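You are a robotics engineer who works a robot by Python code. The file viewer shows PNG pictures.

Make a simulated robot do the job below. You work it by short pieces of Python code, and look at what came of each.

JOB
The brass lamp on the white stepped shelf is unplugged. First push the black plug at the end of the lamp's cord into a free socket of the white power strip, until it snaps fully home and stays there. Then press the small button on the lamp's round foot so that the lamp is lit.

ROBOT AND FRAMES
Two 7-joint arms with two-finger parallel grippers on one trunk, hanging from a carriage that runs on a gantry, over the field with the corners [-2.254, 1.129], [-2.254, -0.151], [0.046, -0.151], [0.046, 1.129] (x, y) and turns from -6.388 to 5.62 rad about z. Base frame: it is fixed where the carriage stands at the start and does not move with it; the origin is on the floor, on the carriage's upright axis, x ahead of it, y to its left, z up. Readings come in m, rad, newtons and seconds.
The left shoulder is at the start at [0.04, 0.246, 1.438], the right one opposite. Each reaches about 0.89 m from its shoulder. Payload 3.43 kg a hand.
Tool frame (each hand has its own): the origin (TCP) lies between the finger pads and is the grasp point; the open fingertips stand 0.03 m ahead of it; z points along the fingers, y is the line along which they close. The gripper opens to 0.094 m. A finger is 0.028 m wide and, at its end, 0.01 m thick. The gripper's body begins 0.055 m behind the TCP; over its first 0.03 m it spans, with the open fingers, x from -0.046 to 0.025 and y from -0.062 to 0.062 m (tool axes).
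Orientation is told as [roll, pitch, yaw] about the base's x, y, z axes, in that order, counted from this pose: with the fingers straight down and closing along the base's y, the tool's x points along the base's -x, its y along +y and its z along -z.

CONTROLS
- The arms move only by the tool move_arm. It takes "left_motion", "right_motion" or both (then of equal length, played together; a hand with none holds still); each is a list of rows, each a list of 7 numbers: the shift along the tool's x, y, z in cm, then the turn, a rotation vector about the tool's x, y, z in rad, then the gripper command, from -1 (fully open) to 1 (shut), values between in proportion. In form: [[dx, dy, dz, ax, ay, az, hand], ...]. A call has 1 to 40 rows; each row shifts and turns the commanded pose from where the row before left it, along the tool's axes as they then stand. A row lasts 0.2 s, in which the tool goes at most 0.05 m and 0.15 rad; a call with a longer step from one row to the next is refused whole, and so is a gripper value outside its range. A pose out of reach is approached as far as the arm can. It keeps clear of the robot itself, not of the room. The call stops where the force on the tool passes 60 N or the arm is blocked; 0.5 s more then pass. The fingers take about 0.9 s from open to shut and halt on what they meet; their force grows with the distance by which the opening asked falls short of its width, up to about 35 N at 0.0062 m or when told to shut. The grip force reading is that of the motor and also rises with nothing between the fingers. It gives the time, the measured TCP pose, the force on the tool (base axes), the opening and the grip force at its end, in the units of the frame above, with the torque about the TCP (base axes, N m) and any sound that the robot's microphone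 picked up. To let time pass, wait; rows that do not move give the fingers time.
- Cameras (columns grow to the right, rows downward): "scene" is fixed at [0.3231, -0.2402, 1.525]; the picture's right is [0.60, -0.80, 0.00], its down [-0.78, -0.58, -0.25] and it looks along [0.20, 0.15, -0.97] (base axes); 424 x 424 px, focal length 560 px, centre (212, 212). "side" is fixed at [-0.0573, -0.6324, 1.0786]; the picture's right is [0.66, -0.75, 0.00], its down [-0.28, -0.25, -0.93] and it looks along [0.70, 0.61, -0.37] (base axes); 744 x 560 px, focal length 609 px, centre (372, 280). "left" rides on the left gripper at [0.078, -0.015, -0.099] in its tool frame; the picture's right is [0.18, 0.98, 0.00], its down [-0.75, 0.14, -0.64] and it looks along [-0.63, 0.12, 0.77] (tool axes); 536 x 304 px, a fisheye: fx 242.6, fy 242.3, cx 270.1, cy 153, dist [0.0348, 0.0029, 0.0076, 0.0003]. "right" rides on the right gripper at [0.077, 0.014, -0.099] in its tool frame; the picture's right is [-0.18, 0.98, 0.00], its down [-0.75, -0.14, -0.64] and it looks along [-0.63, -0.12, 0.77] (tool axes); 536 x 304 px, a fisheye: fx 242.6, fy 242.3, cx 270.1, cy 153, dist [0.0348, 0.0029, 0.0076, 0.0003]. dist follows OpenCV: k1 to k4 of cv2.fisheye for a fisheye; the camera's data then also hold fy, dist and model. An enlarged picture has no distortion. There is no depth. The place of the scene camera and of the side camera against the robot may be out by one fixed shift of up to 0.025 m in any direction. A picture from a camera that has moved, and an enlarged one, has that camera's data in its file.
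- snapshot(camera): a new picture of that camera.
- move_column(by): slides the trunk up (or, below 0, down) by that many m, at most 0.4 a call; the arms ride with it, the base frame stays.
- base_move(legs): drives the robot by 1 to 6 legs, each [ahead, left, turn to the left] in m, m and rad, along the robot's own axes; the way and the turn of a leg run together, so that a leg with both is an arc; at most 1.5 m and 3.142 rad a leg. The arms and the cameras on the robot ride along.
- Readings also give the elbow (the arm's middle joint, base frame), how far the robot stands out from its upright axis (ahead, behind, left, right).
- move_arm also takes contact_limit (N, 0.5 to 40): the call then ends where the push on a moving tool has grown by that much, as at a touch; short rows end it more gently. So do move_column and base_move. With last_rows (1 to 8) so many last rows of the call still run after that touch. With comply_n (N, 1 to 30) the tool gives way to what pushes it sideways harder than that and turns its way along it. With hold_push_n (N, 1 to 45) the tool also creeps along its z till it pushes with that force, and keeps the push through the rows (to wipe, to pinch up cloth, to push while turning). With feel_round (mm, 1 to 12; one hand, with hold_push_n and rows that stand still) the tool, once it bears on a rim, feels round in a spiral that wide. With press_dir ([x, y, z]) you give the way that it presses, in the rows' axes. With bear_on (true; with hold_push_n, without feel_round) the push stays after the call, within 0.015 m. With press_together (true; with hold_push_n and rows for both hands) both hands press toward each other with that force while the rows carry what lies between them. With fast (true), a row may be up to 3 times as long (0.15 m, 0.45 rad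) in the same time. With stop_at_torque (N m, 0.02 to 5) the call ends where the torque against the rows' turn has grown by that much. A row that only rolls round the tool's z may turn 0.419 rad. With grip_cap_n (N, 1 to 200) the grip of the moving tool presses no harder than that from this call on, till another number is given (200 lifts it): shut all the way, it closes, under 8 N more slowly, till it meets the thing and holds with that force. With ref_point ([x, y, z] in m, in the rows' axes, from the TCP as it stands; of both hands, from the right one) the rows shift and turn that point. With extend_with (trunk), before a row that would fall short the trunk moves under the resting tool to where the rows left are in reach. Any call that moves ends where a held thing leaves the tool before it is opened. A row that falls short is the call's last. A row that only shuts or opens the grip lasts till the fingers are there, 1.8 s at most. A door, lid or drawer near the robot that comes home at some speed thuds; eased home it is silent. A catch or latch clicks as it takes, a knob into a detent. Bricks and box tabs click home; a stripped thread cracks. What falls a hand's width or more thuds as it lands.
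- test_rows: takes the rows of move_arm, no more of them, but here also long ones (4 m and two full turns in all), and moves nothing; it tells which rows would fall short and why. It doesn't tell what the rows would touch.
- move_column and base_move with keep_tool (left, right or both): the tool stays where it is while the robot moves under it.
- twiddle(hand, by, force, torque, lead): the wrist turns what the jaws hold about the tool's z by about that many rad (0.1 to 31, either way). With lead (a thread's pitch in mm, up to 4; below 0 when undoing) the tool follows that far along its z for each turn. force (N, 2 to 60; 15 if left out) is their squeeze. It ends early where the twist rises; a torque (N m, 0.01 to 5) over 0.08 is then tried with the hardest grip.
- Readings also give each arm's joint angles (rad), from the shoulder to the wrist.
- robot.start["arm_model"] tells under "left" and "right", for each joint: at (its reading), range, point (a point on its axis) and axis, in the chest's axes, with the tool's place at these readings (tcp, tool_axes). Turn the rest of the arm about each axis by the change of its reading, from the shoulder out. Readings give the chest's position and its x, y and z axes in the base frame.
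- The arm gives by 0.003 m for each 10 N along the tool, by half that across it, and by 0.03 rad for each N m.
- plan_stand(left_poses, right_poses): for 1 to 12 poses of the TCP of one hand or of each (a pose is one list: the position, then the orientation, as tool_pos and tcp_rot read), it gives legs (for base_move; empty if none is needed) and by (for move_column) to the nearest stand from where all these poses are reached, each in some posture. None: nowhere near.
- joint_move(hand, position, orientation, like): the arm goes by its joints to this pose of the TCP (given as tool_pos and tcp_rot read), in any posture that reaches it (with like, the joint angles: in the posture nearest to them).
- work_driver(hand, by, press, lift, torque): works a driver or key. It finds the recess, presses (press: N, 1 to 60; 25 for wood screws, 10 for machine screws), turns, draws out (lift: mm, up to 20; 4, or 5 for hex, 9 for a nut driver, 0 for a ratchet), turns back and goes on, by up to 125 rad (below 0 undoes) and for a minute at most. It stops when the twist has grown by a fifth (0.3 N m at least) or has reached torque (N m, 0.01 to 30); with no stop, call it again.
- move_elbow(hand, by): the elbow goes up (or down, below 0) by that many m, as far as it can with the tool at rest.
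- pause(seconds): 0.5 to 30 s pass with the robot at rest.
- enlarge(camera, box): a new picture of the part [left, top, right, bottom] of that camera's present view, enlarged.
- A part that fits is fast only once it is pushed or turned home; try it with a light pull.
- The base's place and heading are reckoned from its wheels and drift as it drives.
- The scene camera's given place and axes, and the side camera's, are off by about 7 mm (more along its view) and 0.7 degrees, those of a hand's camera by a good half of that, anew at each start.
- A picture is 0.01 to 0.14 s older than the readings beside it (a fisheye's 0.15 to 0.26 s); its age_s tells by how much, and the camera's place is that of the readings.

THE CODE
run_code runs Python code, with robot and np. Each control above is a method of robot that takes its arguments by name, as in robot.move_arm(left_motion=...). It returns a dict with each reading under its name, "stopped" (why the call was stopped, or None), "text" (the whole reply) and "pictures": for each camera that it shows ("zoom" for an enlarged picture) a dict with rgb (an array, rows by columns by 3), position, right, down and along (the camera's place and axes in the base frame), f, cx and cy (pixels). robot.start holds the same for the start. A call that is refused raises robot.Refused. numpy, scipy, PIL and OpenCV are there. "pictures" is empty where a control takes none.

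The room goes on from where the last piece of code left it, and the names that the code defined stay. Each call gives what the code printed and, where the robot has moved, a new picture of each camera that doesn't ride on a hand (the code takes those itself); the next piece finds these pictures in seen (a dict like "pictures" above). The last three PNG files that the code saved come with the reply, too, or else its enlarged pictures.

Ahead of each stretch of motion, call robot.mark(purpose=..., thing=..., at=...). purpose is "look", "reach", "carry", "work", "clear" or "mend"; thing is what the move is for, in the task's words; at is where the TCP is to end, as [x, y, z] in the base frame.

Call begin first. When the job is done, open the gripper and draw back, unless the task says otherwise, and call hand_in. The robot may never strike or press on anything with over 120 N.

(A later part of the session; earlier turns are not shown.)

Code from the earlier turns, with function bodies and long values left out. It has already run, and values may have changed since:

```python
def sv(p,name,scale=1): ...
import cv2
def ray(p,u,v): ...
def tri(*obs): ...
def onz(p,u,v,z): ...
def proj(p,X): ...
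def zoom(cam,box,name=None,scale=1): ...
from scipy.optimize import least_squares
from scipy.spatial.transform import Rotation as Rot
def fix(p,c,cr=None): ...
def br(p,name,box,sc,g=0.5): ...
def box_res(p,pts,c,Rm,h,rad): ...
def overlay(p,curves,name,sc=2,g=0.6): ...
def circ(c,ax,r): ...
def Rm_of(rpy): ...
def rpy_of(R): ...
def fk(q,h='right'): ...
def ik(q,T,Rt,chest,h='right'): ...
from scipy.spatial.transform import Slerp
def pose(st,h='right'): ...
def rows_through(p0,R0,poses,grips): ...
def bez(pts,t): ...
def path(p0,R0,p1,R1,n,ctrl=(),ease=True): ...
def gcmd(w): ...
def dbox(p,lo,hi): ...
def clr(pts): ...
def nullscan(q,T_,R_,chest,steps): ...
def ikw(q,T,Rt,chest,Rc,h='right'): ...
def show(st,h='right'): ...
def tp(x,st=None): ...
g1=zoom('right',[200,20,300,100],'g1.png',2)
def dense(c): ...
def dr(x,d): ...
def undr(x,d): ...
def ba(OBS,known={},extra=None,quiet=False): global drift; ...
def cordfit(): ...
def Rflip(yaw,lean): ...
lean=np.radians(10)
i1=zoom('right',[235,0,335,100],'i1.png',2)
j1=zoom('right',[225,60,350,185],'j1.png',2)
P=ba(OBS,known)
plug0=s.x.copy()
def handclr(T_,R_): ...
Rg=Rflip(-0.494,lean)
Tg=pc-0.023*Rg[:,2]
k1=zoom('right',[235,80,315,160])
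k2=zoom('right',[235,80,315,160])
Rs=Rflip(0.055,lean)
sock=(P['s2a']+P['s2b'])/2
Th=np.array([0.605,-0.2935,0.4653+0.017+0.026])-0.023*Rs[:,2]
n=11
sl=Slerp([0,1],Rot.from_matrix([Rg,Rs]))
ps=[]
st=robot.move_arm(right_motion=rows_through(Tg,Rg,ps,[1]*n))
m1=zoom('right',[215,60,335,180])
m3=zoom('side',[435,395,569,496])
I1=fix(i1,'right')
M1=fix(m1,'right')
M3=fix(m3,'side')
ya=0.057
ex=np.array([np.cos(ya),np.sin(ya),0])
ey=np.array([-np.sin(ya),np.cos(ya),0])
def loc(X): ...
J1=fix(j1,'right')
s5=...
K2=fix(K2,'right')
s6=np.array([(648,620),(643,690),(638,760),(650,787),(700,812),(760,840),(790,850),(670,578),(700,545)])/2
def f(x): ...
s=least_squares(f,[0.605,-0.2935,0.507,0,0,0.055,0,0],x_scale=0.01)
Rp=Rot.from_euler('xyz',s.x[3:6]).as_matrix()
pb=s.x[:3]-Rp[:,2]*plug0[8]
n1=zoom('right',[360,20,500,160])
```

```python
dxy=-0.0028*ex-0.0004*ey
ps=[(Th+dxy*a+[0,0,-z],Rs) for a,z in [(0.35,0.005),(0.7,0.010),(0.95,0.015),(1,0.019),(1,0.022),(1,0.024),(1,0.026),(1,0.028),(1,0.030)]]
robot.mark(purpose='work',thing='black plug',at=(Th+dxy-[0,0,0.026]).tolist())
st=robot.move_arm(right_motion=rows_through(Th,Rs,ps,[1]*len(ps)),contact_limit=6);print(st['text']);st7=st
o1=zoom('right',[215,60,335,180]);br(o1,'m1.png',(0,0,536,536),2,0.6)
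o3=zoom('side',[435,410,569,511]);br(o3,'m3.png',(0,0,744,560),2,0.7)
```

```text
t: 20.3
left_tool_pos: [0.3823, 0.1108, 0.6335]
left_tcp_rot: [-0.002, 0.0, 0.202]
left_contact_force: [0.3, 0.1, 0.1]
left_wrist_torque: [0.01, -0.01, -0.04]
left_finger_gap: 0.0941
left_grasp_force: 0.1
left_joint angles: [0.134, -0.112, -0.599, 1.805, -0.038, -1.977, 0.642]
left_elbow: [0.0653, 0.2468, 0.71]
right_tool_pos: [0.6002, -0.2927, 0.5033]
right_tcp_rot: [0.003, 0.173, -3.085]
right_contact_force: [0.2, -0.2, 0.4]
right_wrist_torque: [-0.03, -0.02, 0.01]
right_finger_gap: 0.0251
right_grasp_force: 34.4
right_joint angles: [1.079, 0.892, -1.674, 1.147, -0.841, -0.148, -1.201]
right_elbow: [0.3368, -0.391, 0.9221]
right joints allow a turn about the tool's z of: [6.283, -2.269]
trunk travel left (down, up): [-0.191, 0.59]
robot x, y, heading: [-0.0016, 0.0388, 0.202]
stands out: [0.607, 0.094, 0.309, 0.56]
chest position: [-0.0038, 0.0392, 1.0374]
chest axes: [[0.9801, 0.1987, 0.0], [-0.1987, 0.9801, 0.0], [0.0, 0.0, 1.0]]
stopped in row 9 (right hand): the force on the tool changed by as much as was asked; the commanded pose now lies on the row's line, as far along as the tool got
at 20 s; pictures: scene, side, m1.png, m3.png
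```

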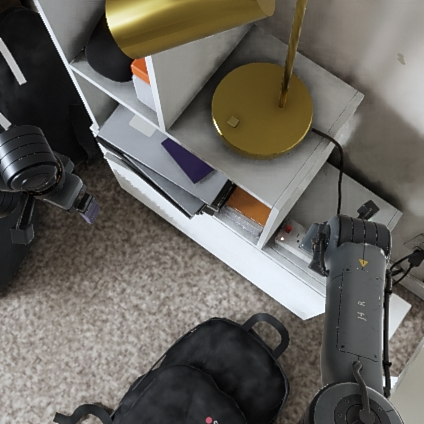

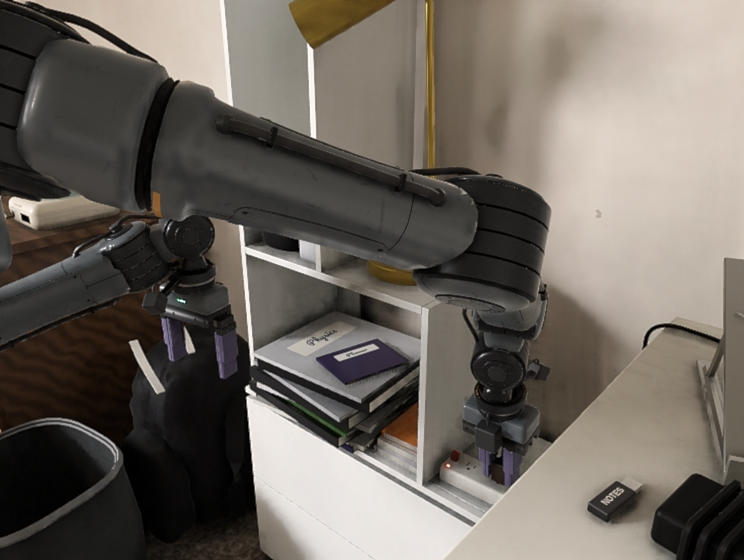

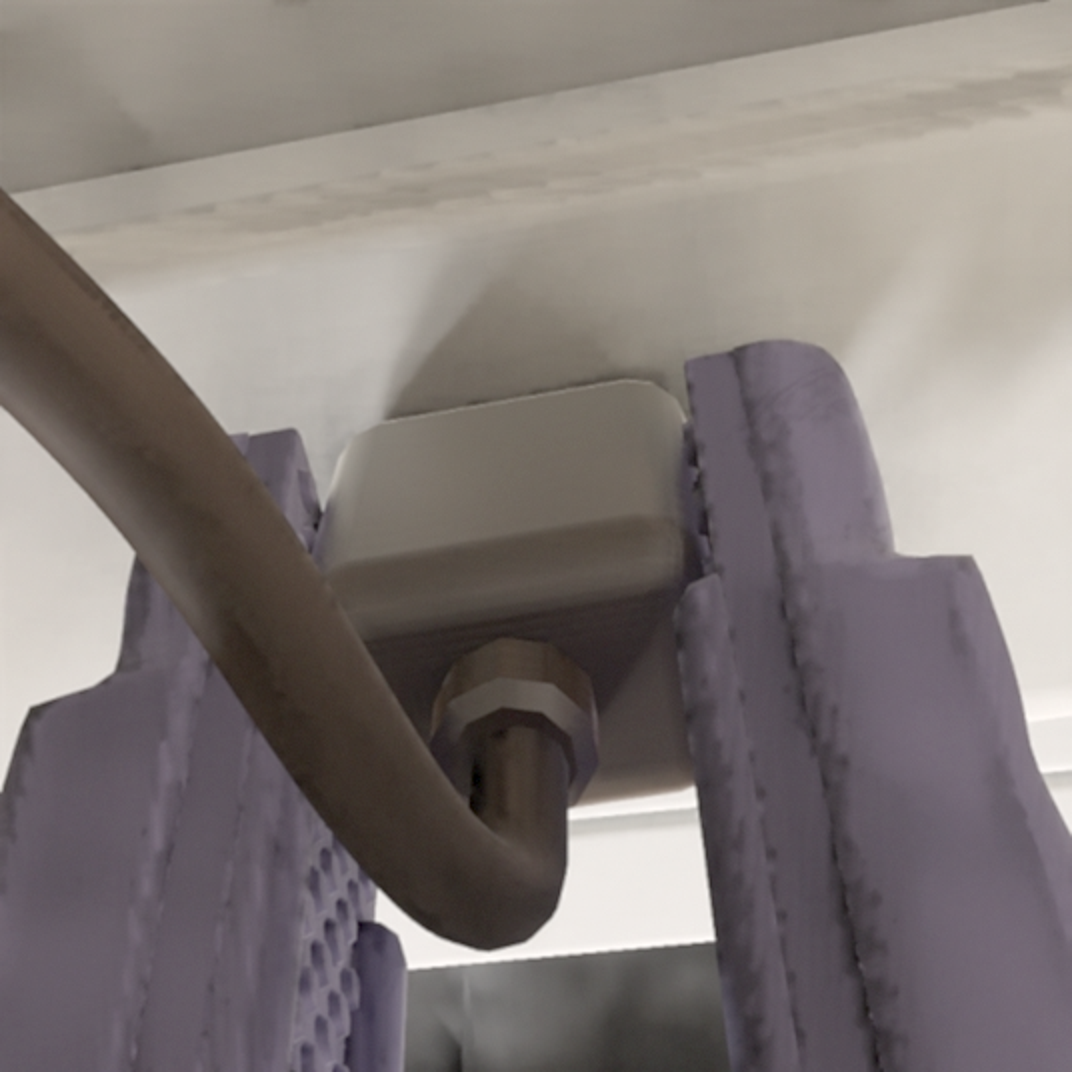

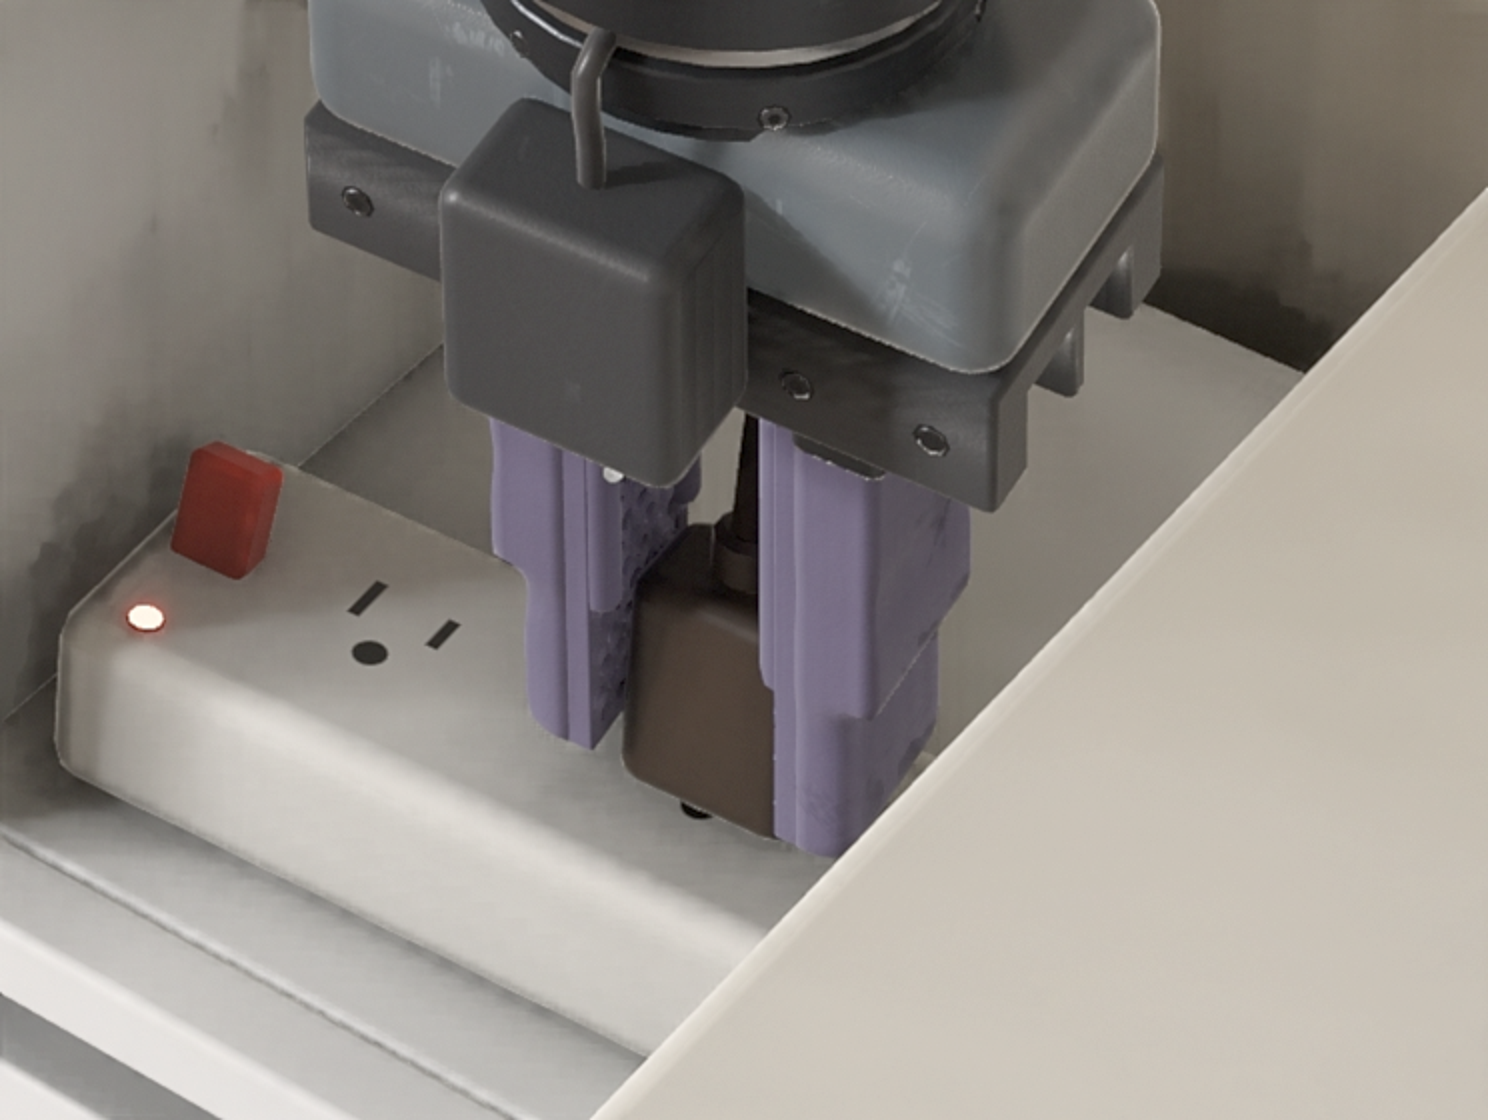

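```python
o2=zoom('right',[170,20,390,240]);br(o2,'o2.png',(0,0,536,536),2,0.8);O2=fix(o2,'right')
def blobs(p,thr,amin,amax):
    g=cv2.cvtColor(p['rgb'],cv2.COLOR_RGB2GRAY);n,lab,stt,cen=cv2.connectedComponentsWithStats((g<thr).astype(np.uint8))
    return [(cen[i]+0.5,stt[i,4]) for i in range(1,n) if amin<stt[i,4]<amax]
for c,a in blobs(o2,110,40,900): print(c,a,loc(onz(O2,*c,sock[2])))
K2=dict(k2);K2.update({k:o2[k] for k in ('position','right','down','along')});K2=fix(K2,'right');M3=fix(o3,'side')
s6=np.array([(633,610),(627,690),(622,750),(634,777),(684,802),(744,831),(770,839),(655,568),(685,535)])/2
s=least_squares(f,[0.604,-0.2935,0.482,0,0,0.055,0,0],x_scale=0.01);print(s.x,np.abs(s.fun).max())
Rp=Rot.from_euler('xyz',s.x[3:6]).as_matrix();pb=s.x[:3]-Rp[:,2]*plug0[8];print('plug bottom',loc(pb))
```

```text
[532.9259 116.6852] 54 [ 22.8 -82.8   0. ]
[433.5 211.5] 159 [  1.4 -57.4   0. ]
[391.6793 216.962 ] 184 [  1.9 -45.4   0. ]
[413.007 245.608] 213 [ -8.1 -51.5   0. ]
[108.4645 265.2021] 141 [ 1.4 41.8  0. ]
[100.0191 295.1995] 183 [-8.2 47.7  0. ]
[ 0.6061 -0.2955  0.4815 -0.0022  0.      0.0663  0.0067 -0.001 ] 3.35016797639757
plug bottom [-1.2 -2.3 -0.7]
at 20 s; pictures: o2.png
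```

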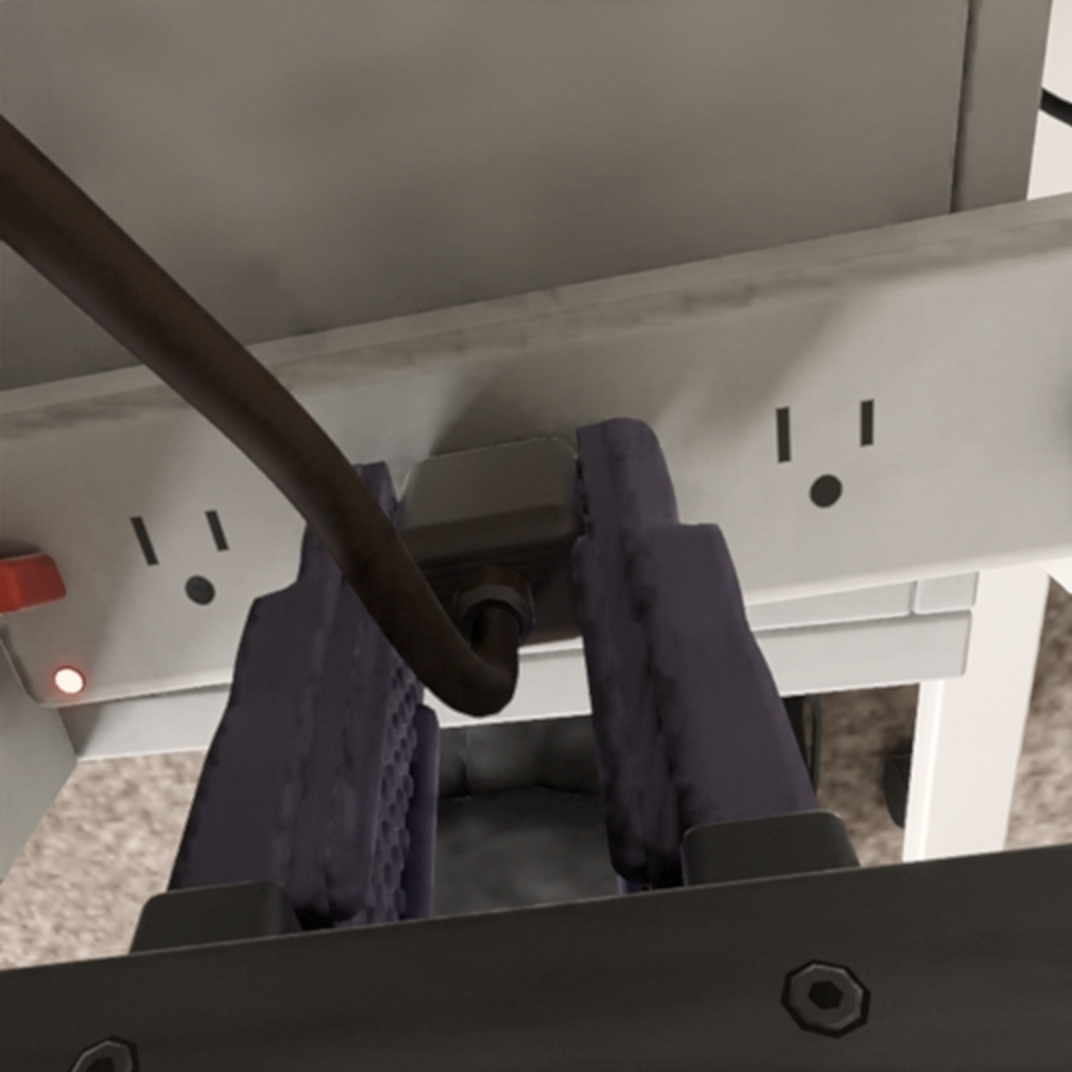

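```python
pd=(Rs.T@np.array([0,0,-1.])).tolist()
robot.mark(purpose='work',thing='black plug',at=(Th+dxy-[0,0,0.03]).tolist())
st=robot.move_arm(right_motion=[[0,0,0,0,0,0,1]]*5,hold_push_n=22,press_dir=pd);print('\n'.join(l for l in st['text'].split('\n') if not l.startswith('left')));st8=st
p1=zoom('right',[170,20,390,240]);br(p1,'m1.png',(0,0,536,536),2,0.8)
p3=zoom('side',[435,410,569,511]);br(p3,'m3.png',(0,0,744,560),2,0.7)
```

```text
t: 21.4
right_tool_pos: [0.6003, -0.2931, 0.5031]
right_tcp_rot: [-0.003, 0.173, -3.084]
right_contact_force: [-5.8, 1.3, 20.3]
right_mean force: [-5.44, 1.19, 17.81]
right_wrist_torque: [0.02, 0.18, -0.01]
right_finger_gap: 0.0251
right_grasp_force: 34.9
right_joint angles: [1.077, 0.892, -1.672, 1.145, -0.84, -0.145, -1.203]
right_elbow: [0.3368, -0.391, 0.9221]
right joints allow a turn about the tool's z of: [6.283, -2.269]
trunk travel left (down, up): [-0.191, 0.59]
robot x, y, heading: [-0.0016, 0.0388, 0.202]
stands out: [0.607, 0.094, 0.309, 0.56]
chest position: [-0.0029, 0.0388, 1.0369]
chest axes: [[0.9801, 0.1986, 0.0001], [-0.1986, 0.9801, -0.0005], [-0.0002, 0.0005, 1.0]]
at 21 s; pictures: scene, side, m1.png, m3.png
```

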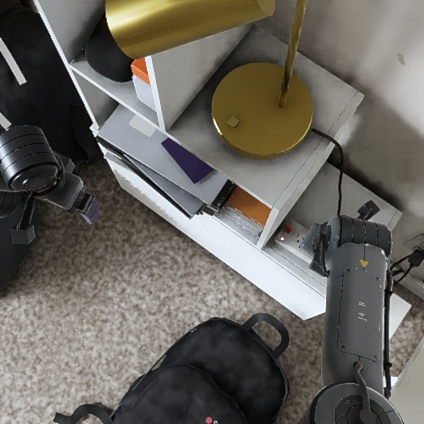

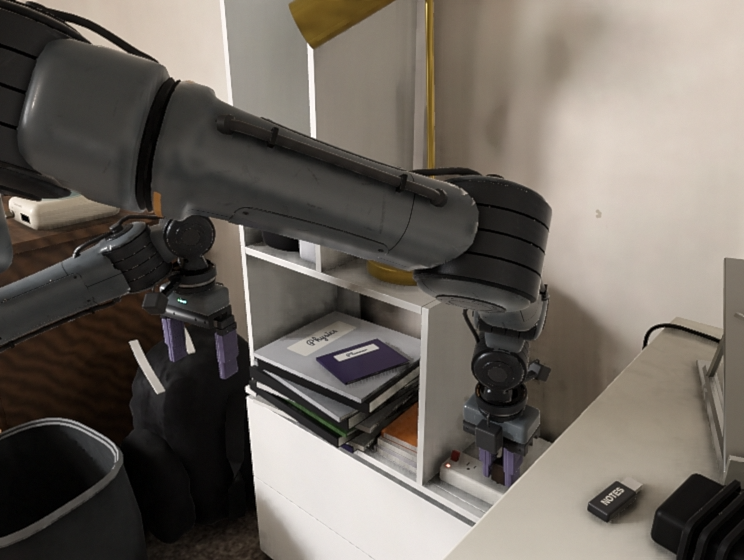

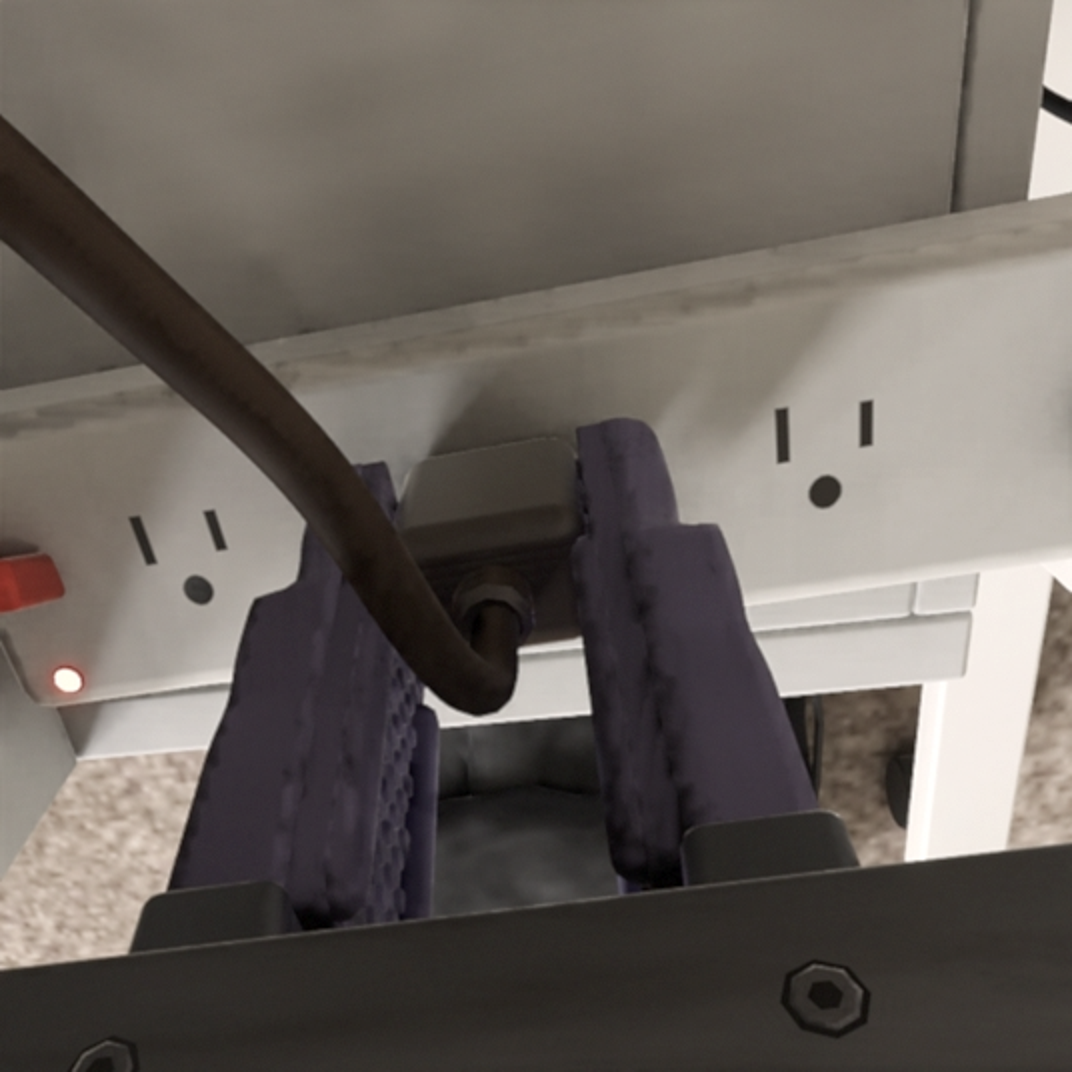

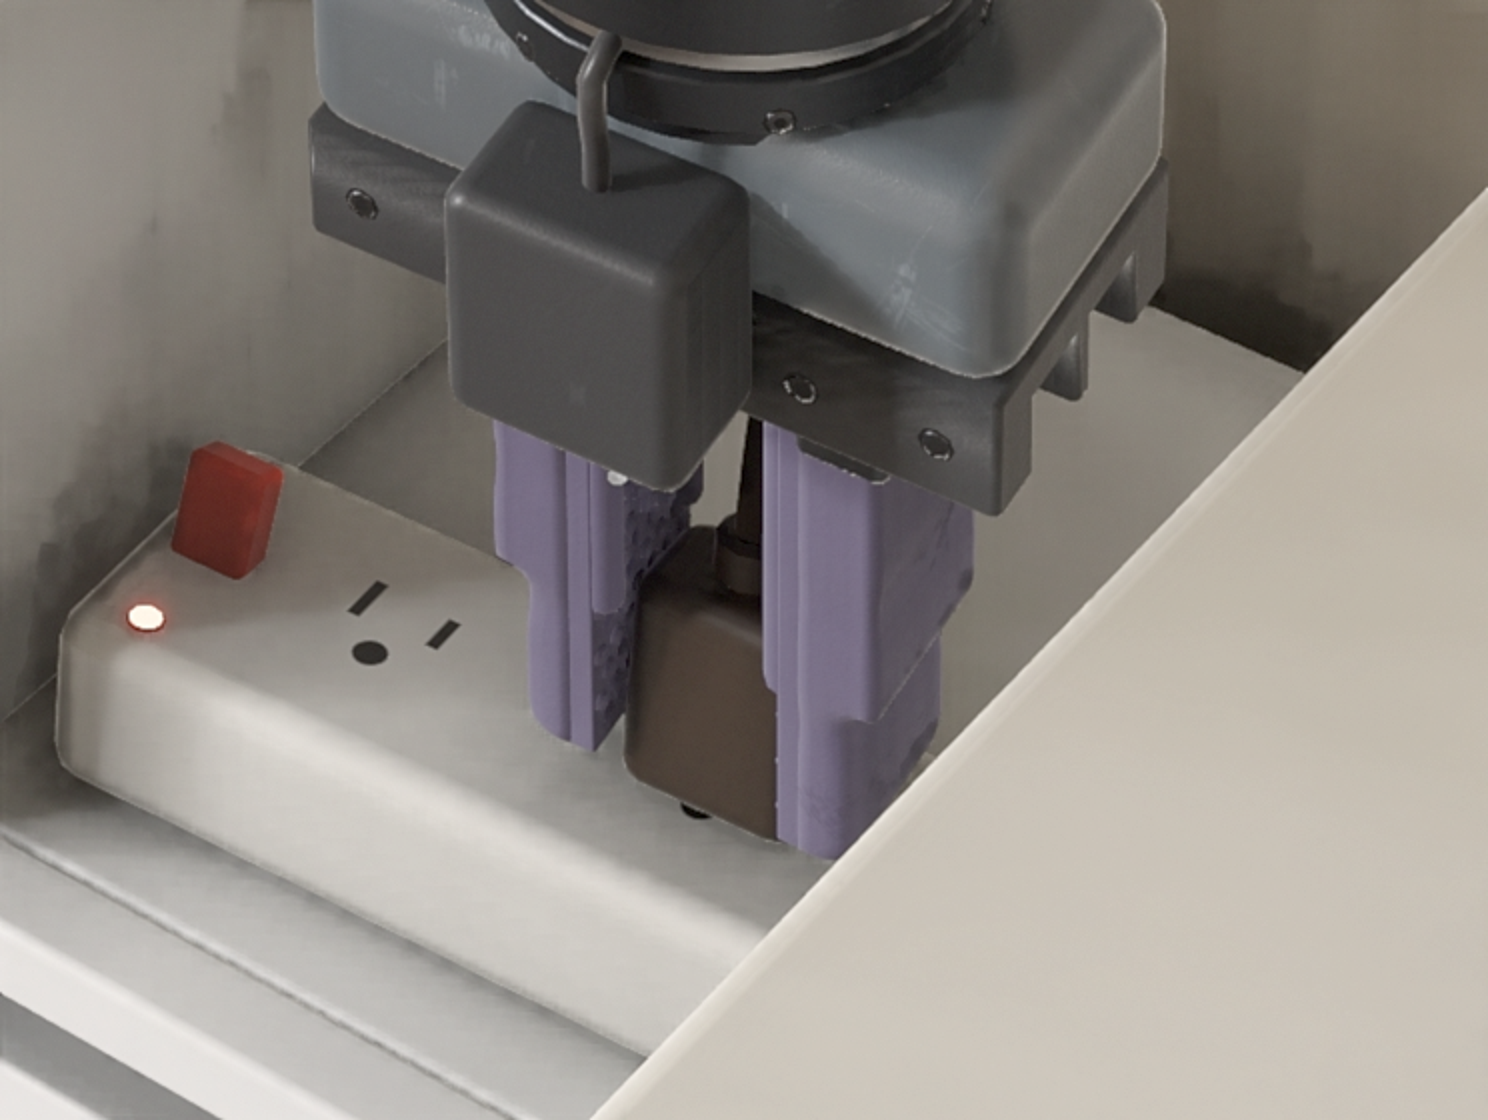

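```python
def pr(st): print('\n'.join(l for l in st['text'].split('\n') if not l.startswith(('left','chest','stands','trunk','robot x','right joints'))))
st=robot.pause(seconds=0.5);pr(st)
```

```text
t: 21.9
right_tool_pos: [0.6006, -0.2931, 0.5031]
right_tcp_rot: [-0.003, 0.173, -3.084]
right_contact_force: [-5.9, 1.2, 20.1]
right_mean force: [-6.03, 1.52, 20.57]
right_wrist_torque: [0.02, 0.12, 0.01]
right_finger_gap: 0.0251
right_grasp_force: 34.6
right_joint angles: [1.077, 0.892, -1.672, 1.145, -0.838, -0.145, -1.203]
right_elbow: [0.3368, -0.391, 0.9221]
at 22 s; pictures: scene, side
```

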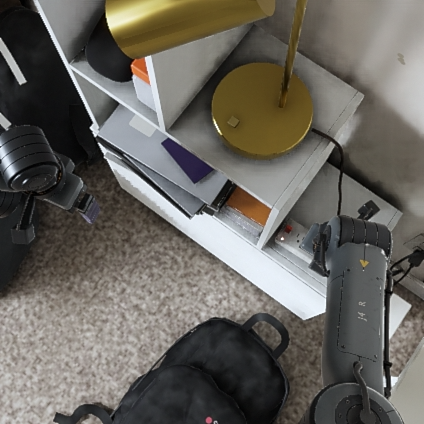

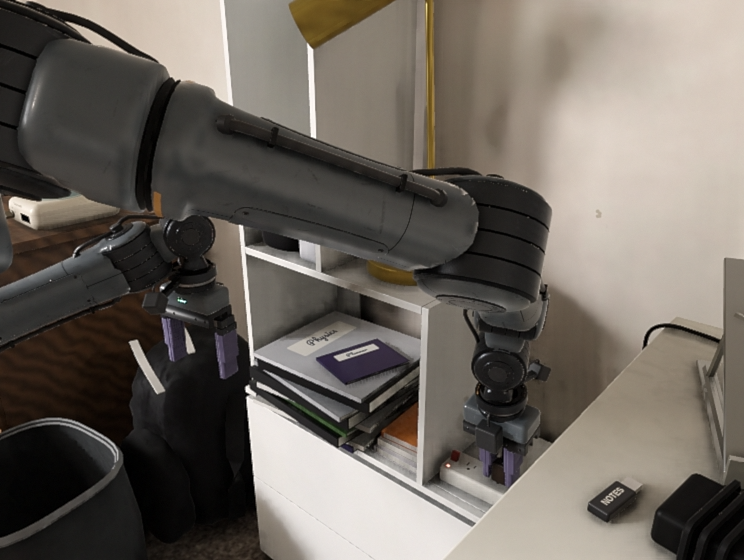

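```python
def wrow(d,g=1,R=None): return [*(100*(Rs if R is None else R).T@np.array(d,float)).tolist(),0,0,0,g]
robot.mark(purpose='work',thing='black plug',at=[0.6004,-0.293,0.504])
st=robot.move_arm(right_motion=[wrow([0,0,0.003])]);pr(st)
fz=st['right_contact_force'][2]
if fz>0:
    d=min((fz+5)*0.0003,0.0055);print(d)
    st=robot.move_arm(right_motion=[wrow([0,0,d/2])]*2+[wrow([0,0,0])]*2);pr(st)
p1=zoom('right',[170,20,390,240]);br(p1,'m1.png',(0,0,536,536),2,0.8)
p3=zoom('side',[435,410,569,511]);br(p3,'m3.png',(0,0,744,560),2,0.7)
```

```text
t: 22.5
right_tool_pos: [0.6005, -0.2932, 0.5032]
right_tcp_rot: [-0.003, 0.174, -3.084]
right_contact_force: [-2.4, 0.9, 11.7]
right_wrist_torque: [-0.02, 0.08, 0.0]
right_finger_gap: 0.0251
right_grasp_force: 34.8
right_joint angles: [1.075, 0.894, -1.67, 1.148, -0.836, -0.147, -1.203]
right_elbow: [0.3355, -0.3917, 0.9233]
0.00501
t: 23.3
right_tool_pos: [0.5991, -0.2941, 0.5047]
right_tcp_rot: [-0.003, 0.173, -3.084]
right_contact_force: [-0.1, 0.5, 0.6]
right_mean force: [0.15, 0.19, 0.01]
right_wrist_torque: [0.0, 0.01, -0.06]
right_finger_gap: 0.0251
right_grasp_force: 34.6
right_joint angles: [1.075, 0.899, -1.67, 1.154, -0.84, -0.148, -1.203]
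right_elbow: [0.3372, -0.3948, 0.921]
at 23 s; pictures: scene, side, m1.png, m3.png
```

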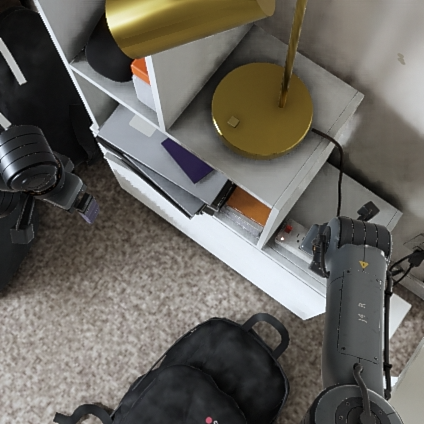

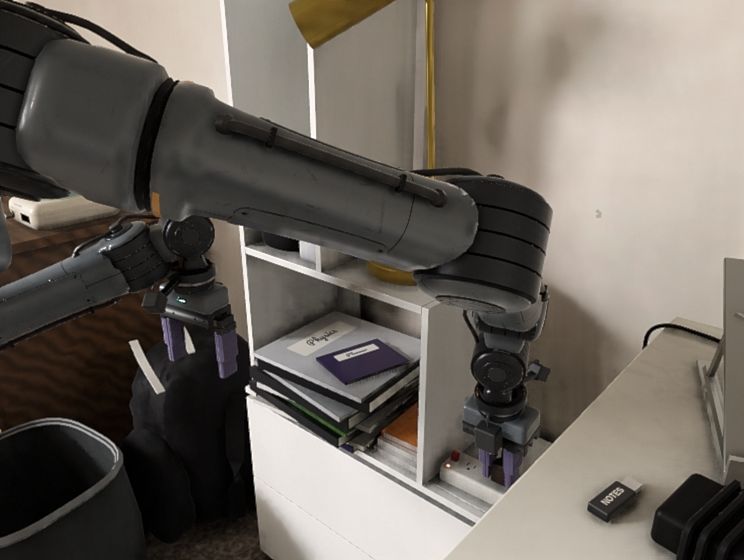

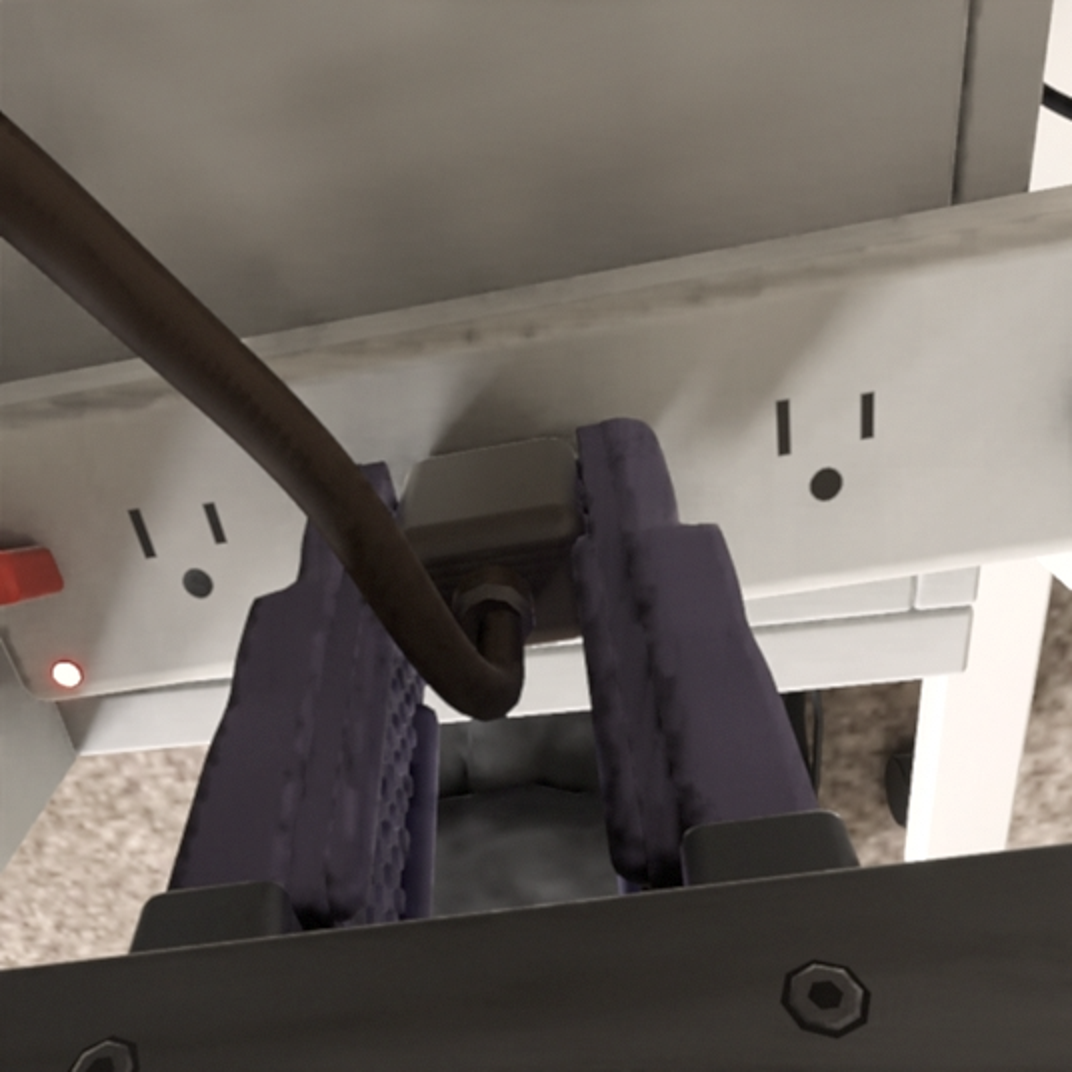

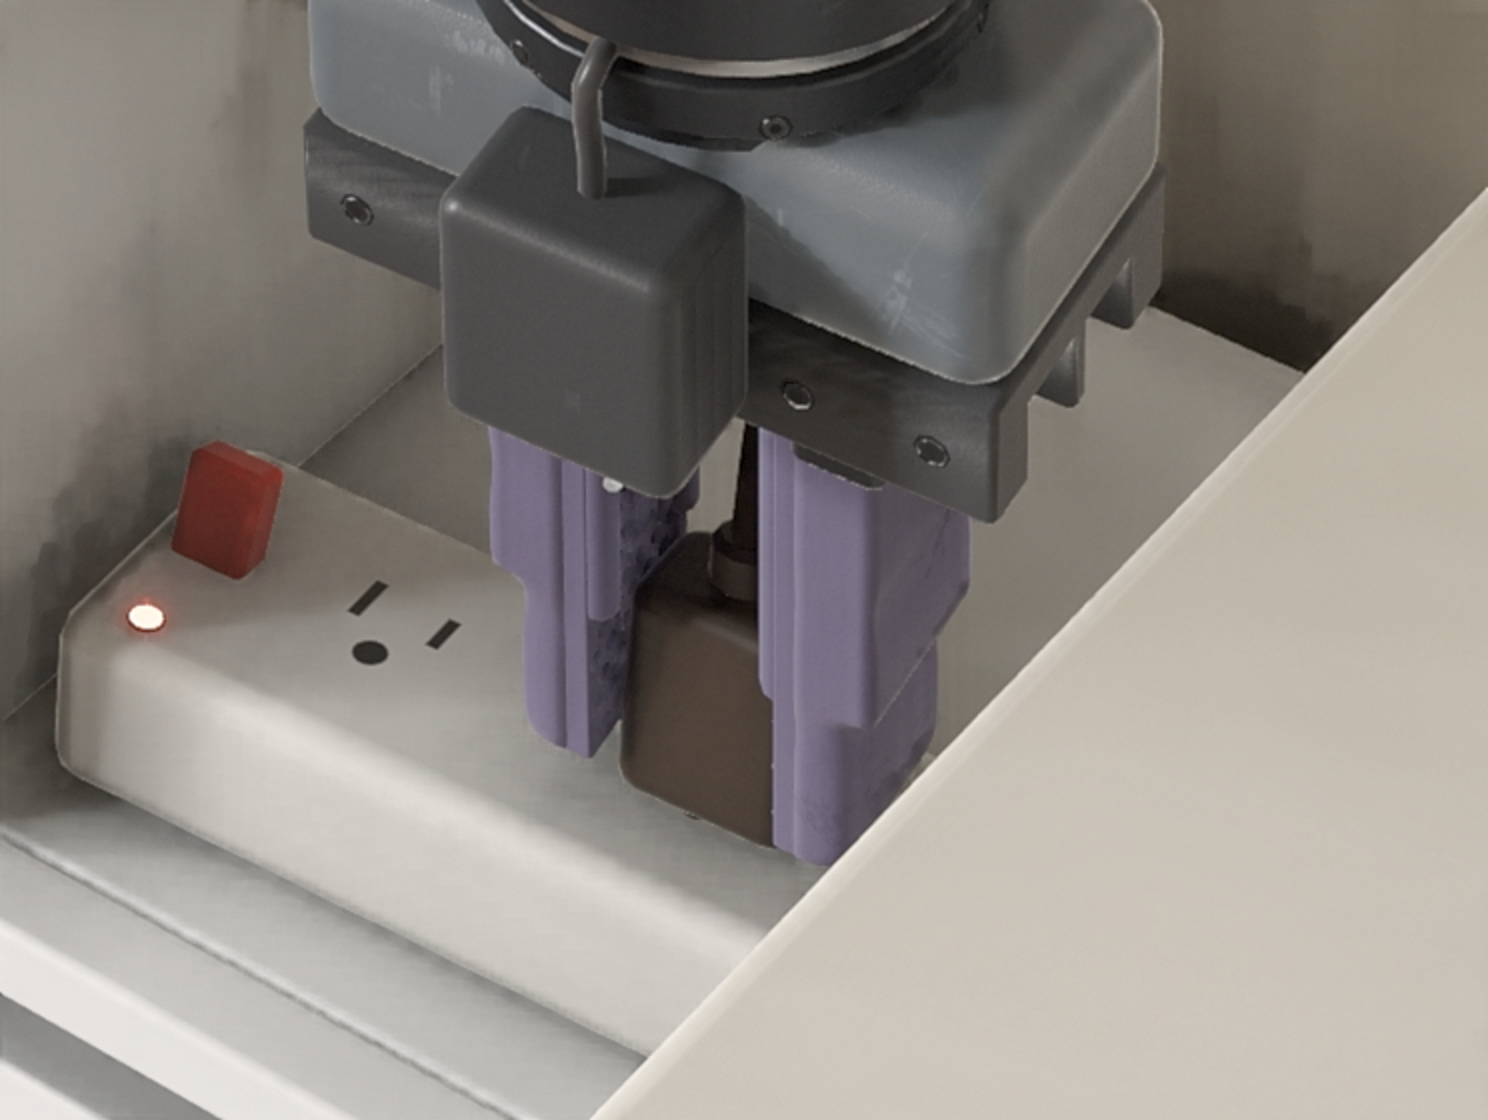

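```python
def shift(a,b,box):
    x0,y0,x1,y1=box
    A=cv2.GaussianBlur(cv2.cvtColor(a['rgb'],cv2.COLOR_RGB2GRAY).astype(np.float32),(0,0),1);B=cv2.GaussianBlur(cv2.cvtColor(b['rgb'],cv2.COLOR_RGB2GRAY).astype(np.float32),(0,0),1)
    m=18;r_=cv2.matchTemplate(B[y0-m:y1+m,x0-m:x1+m],A[y0:y1,x0:x1],cv2.TM_CCOEFF_NORMED)
    j,i=np.unravel_index(r_.argmax(),r_.shape)
    sub=lambda l,c,r:0.5*(l-r)/(l-2*c+r)
    return np.array([i-m+sub(*r_[j,i-1:i+2]),j-m+sub(*r_[j-1:j+2,i])])
def disp(ha,hb,sa,sb):
    HA=fix(ha,'right');SA=fix(sa,'side')
    hs=[((413,245.6),shift(ha,hb,(380,195,445,260))),((100,295),shift(ha,hb,(60,250,120,310)))]
    ss=shift(sa,sb,(255,290,312,385))-shift(sa,sb,(50,210,150,330));X=np.array([0.594,-0.278,0.478])
    def f(d):
        o=list(proj(SA,X+d)-proj(SA,X)-ss)
        for uv,s_ in hs:
            Y=onz(HA,*uv,sock[2]);o+=list(proj(HA,Y-d)-proj(HA,Y)-s_)
        return o
    s=least_squares(f,np.zeros(3),x_scale=0.001);return s.x*1000,np.round(s.fun,2),ss,[h[1] for h in hs]
print(disp(o2,p1,o3,p3))
q1=zoom('right',[170,20,390,240]);q3=zoom('side',[435,410,569,511])
print(disp(o2,q1,o3,q3))
print(shift(o3,q3,(370,40,410,80)),shift(o3,q3,(440,200,490,240)))
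br(q3,'m3.png',(230,230,500,470),4,0.7)
```

```text
(array([-1.2648, -0.2084, -0.3529]), array([-0.82, -0.43, -0.27, -0.03, -0.77,  0.54]), array([-1.087 ,  4.2347]), [array([ 0.0822, -3.4669]), array([-1.1718, -3.5136])])
(array([-1.2632, -0.2085, -0.3481]), array([-0.82, -0.43, -0.27, -0.03, -0.77,  0.53]), array([-1.0839,  4.2148]), [array([ 0.079 , -3.4678]), array([-1.1717, -3.514 ])])
[0.1898 5.4877] [-0.183   5.4917]
at 23 s; pictures: m3.png
```

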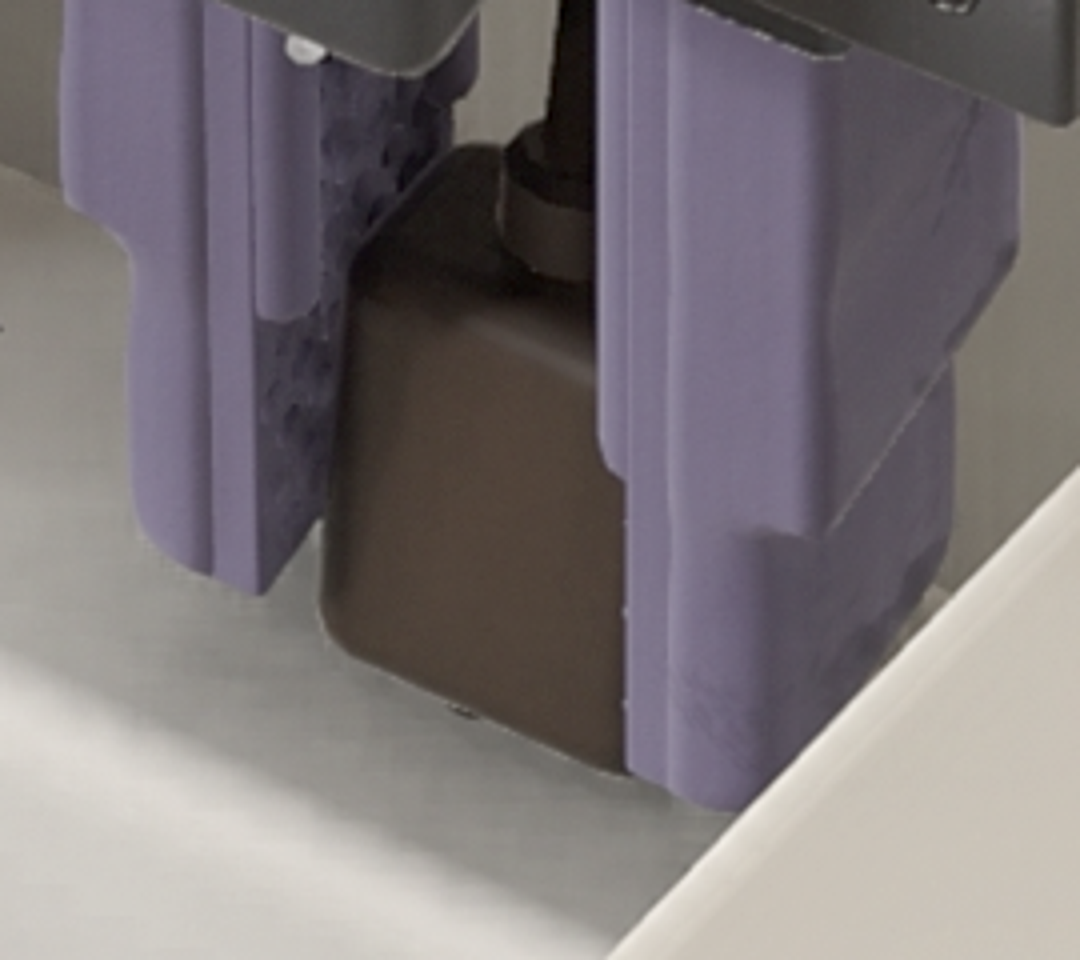

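```python
robot.mark(purpose='work',thing='black plug',at=[0.5995,-0.2938,0.5055])
st=robot.move_arm(right_motion=[wrow([0,0,0.001])]*2+[wrow([0,0,0])]*2);pr(st)
p1=zoom('right',[170,20,390,240]);p3=zoom('side',[435,410,569,511]);br(p3,'m3.png',(0,0,744,560),2,0.7)
print(disp(o2,p1,o3,p3),shift(o3,p3,(50,210,150,330)))
```

```text
t: 24.2
right_tool_pos: [0.5999, -0.2942, 0.5058]
right_tcp_rot: [-0.003, 0.171, -3.084]
right_contact_force: [0.4, -0.4, -0.3]
right_mean force: [0.52, 0.04, -0.86]
right_wrist_torque: [-0.01, 0.01, -0.04]
right_finger_gap: 0.0251
right_grasp_force: 34.9
right_joint angles: [1.079, 0.899, -1.669, 1.152, -0.843, -0.147, -1.203]
right_elbow: [0.3365, -0.3952, 0.9226]
(array([-0.7319, -1.1038,  1.8862]), array([ 0.07,  0.26, -0.31, -0.16,  0.57,  0.13]), array([ 2.5875, -2.8012]), [array([-4.9661, -3.8968]), array([-2.8784, -4.3271])]) [ 0.1678 -0.1234]
at 24 s; pictures: scene, side, m3.png
```

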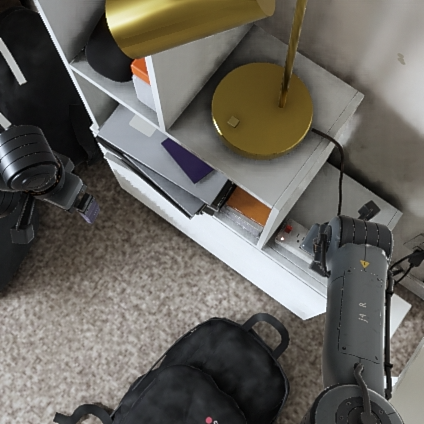

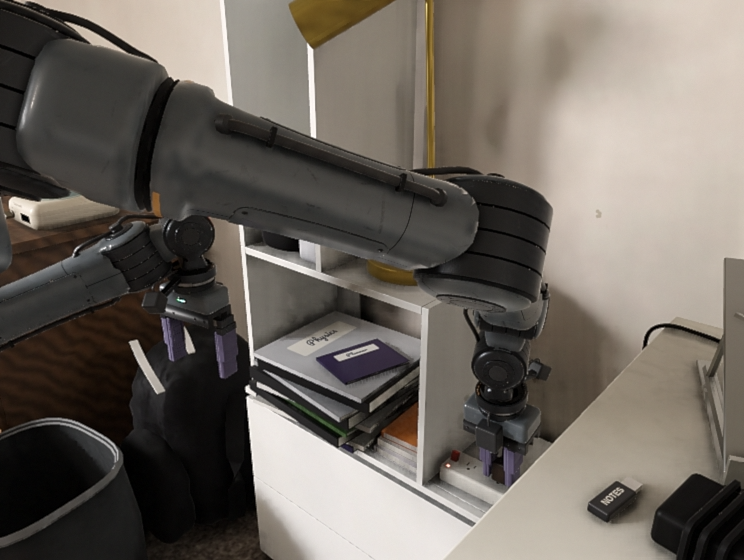

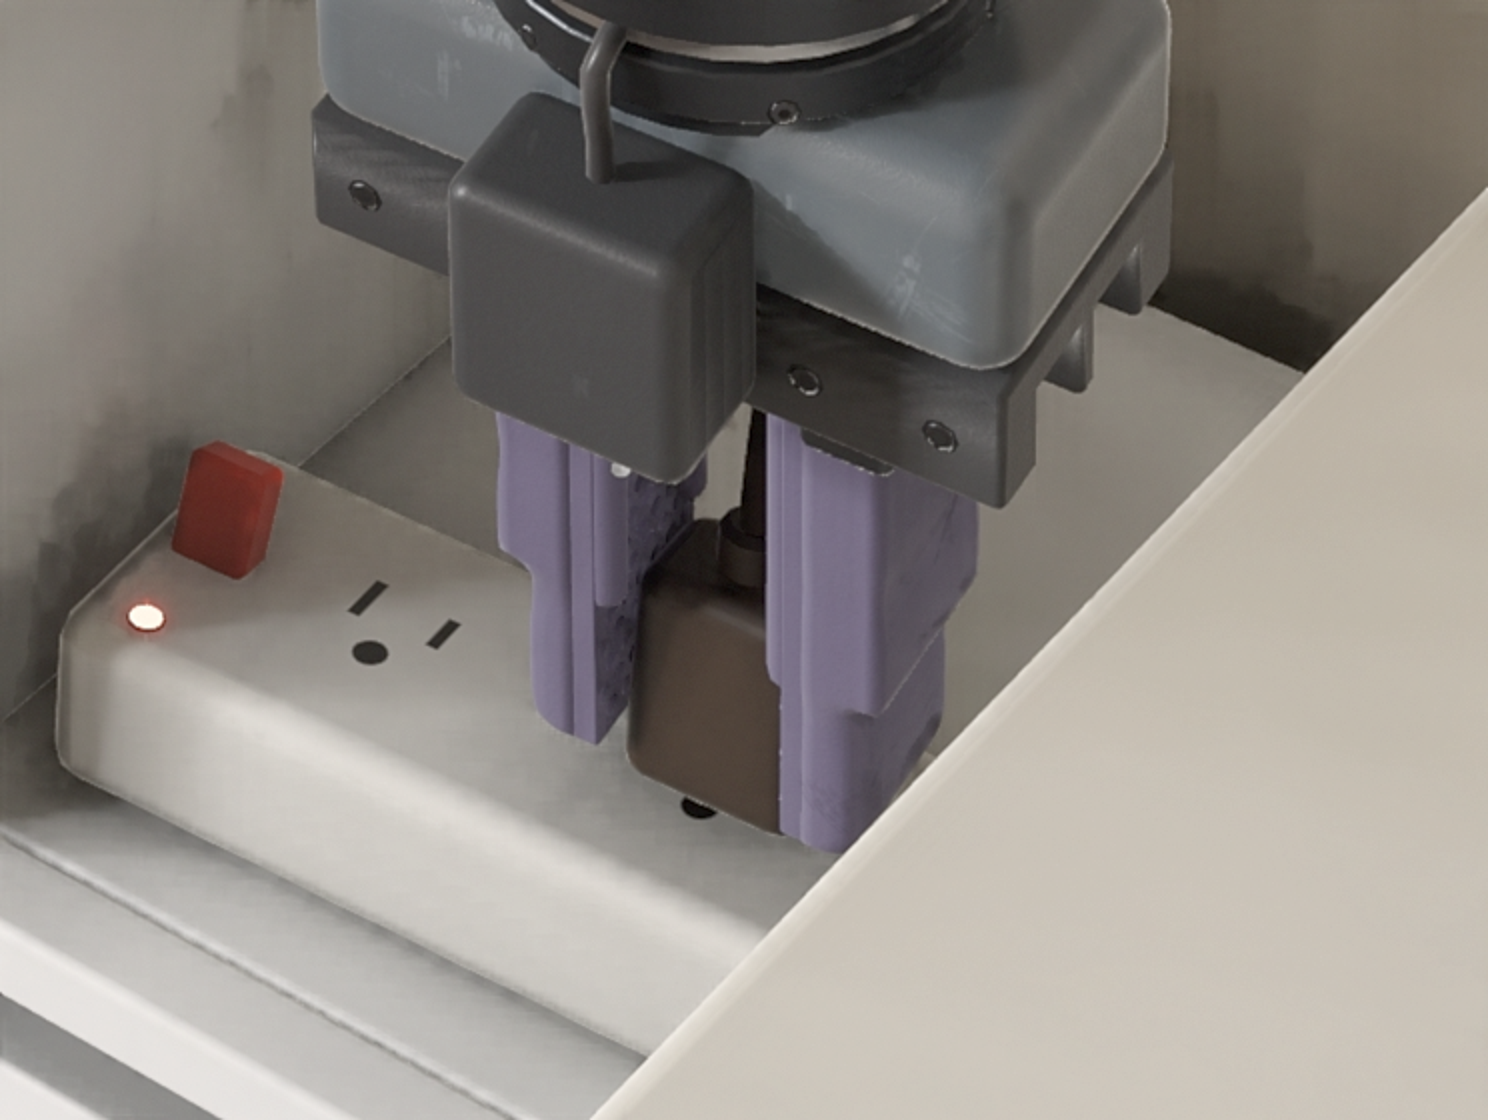

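```python
r1=zoom('right',[335,70,505,170]);br(r1,'r1.png',(0,0,536,536),2,0.6)
r2=zoom('right',[405,70,495,160]);br(r2,'r2.png',(0,0,536,536),2,0.6)
br(g1,'r3.png',(125,260,295,350),7,0.6)
```

```text
at 24 s; pictures: r1.png, r2.png, r3.png
```

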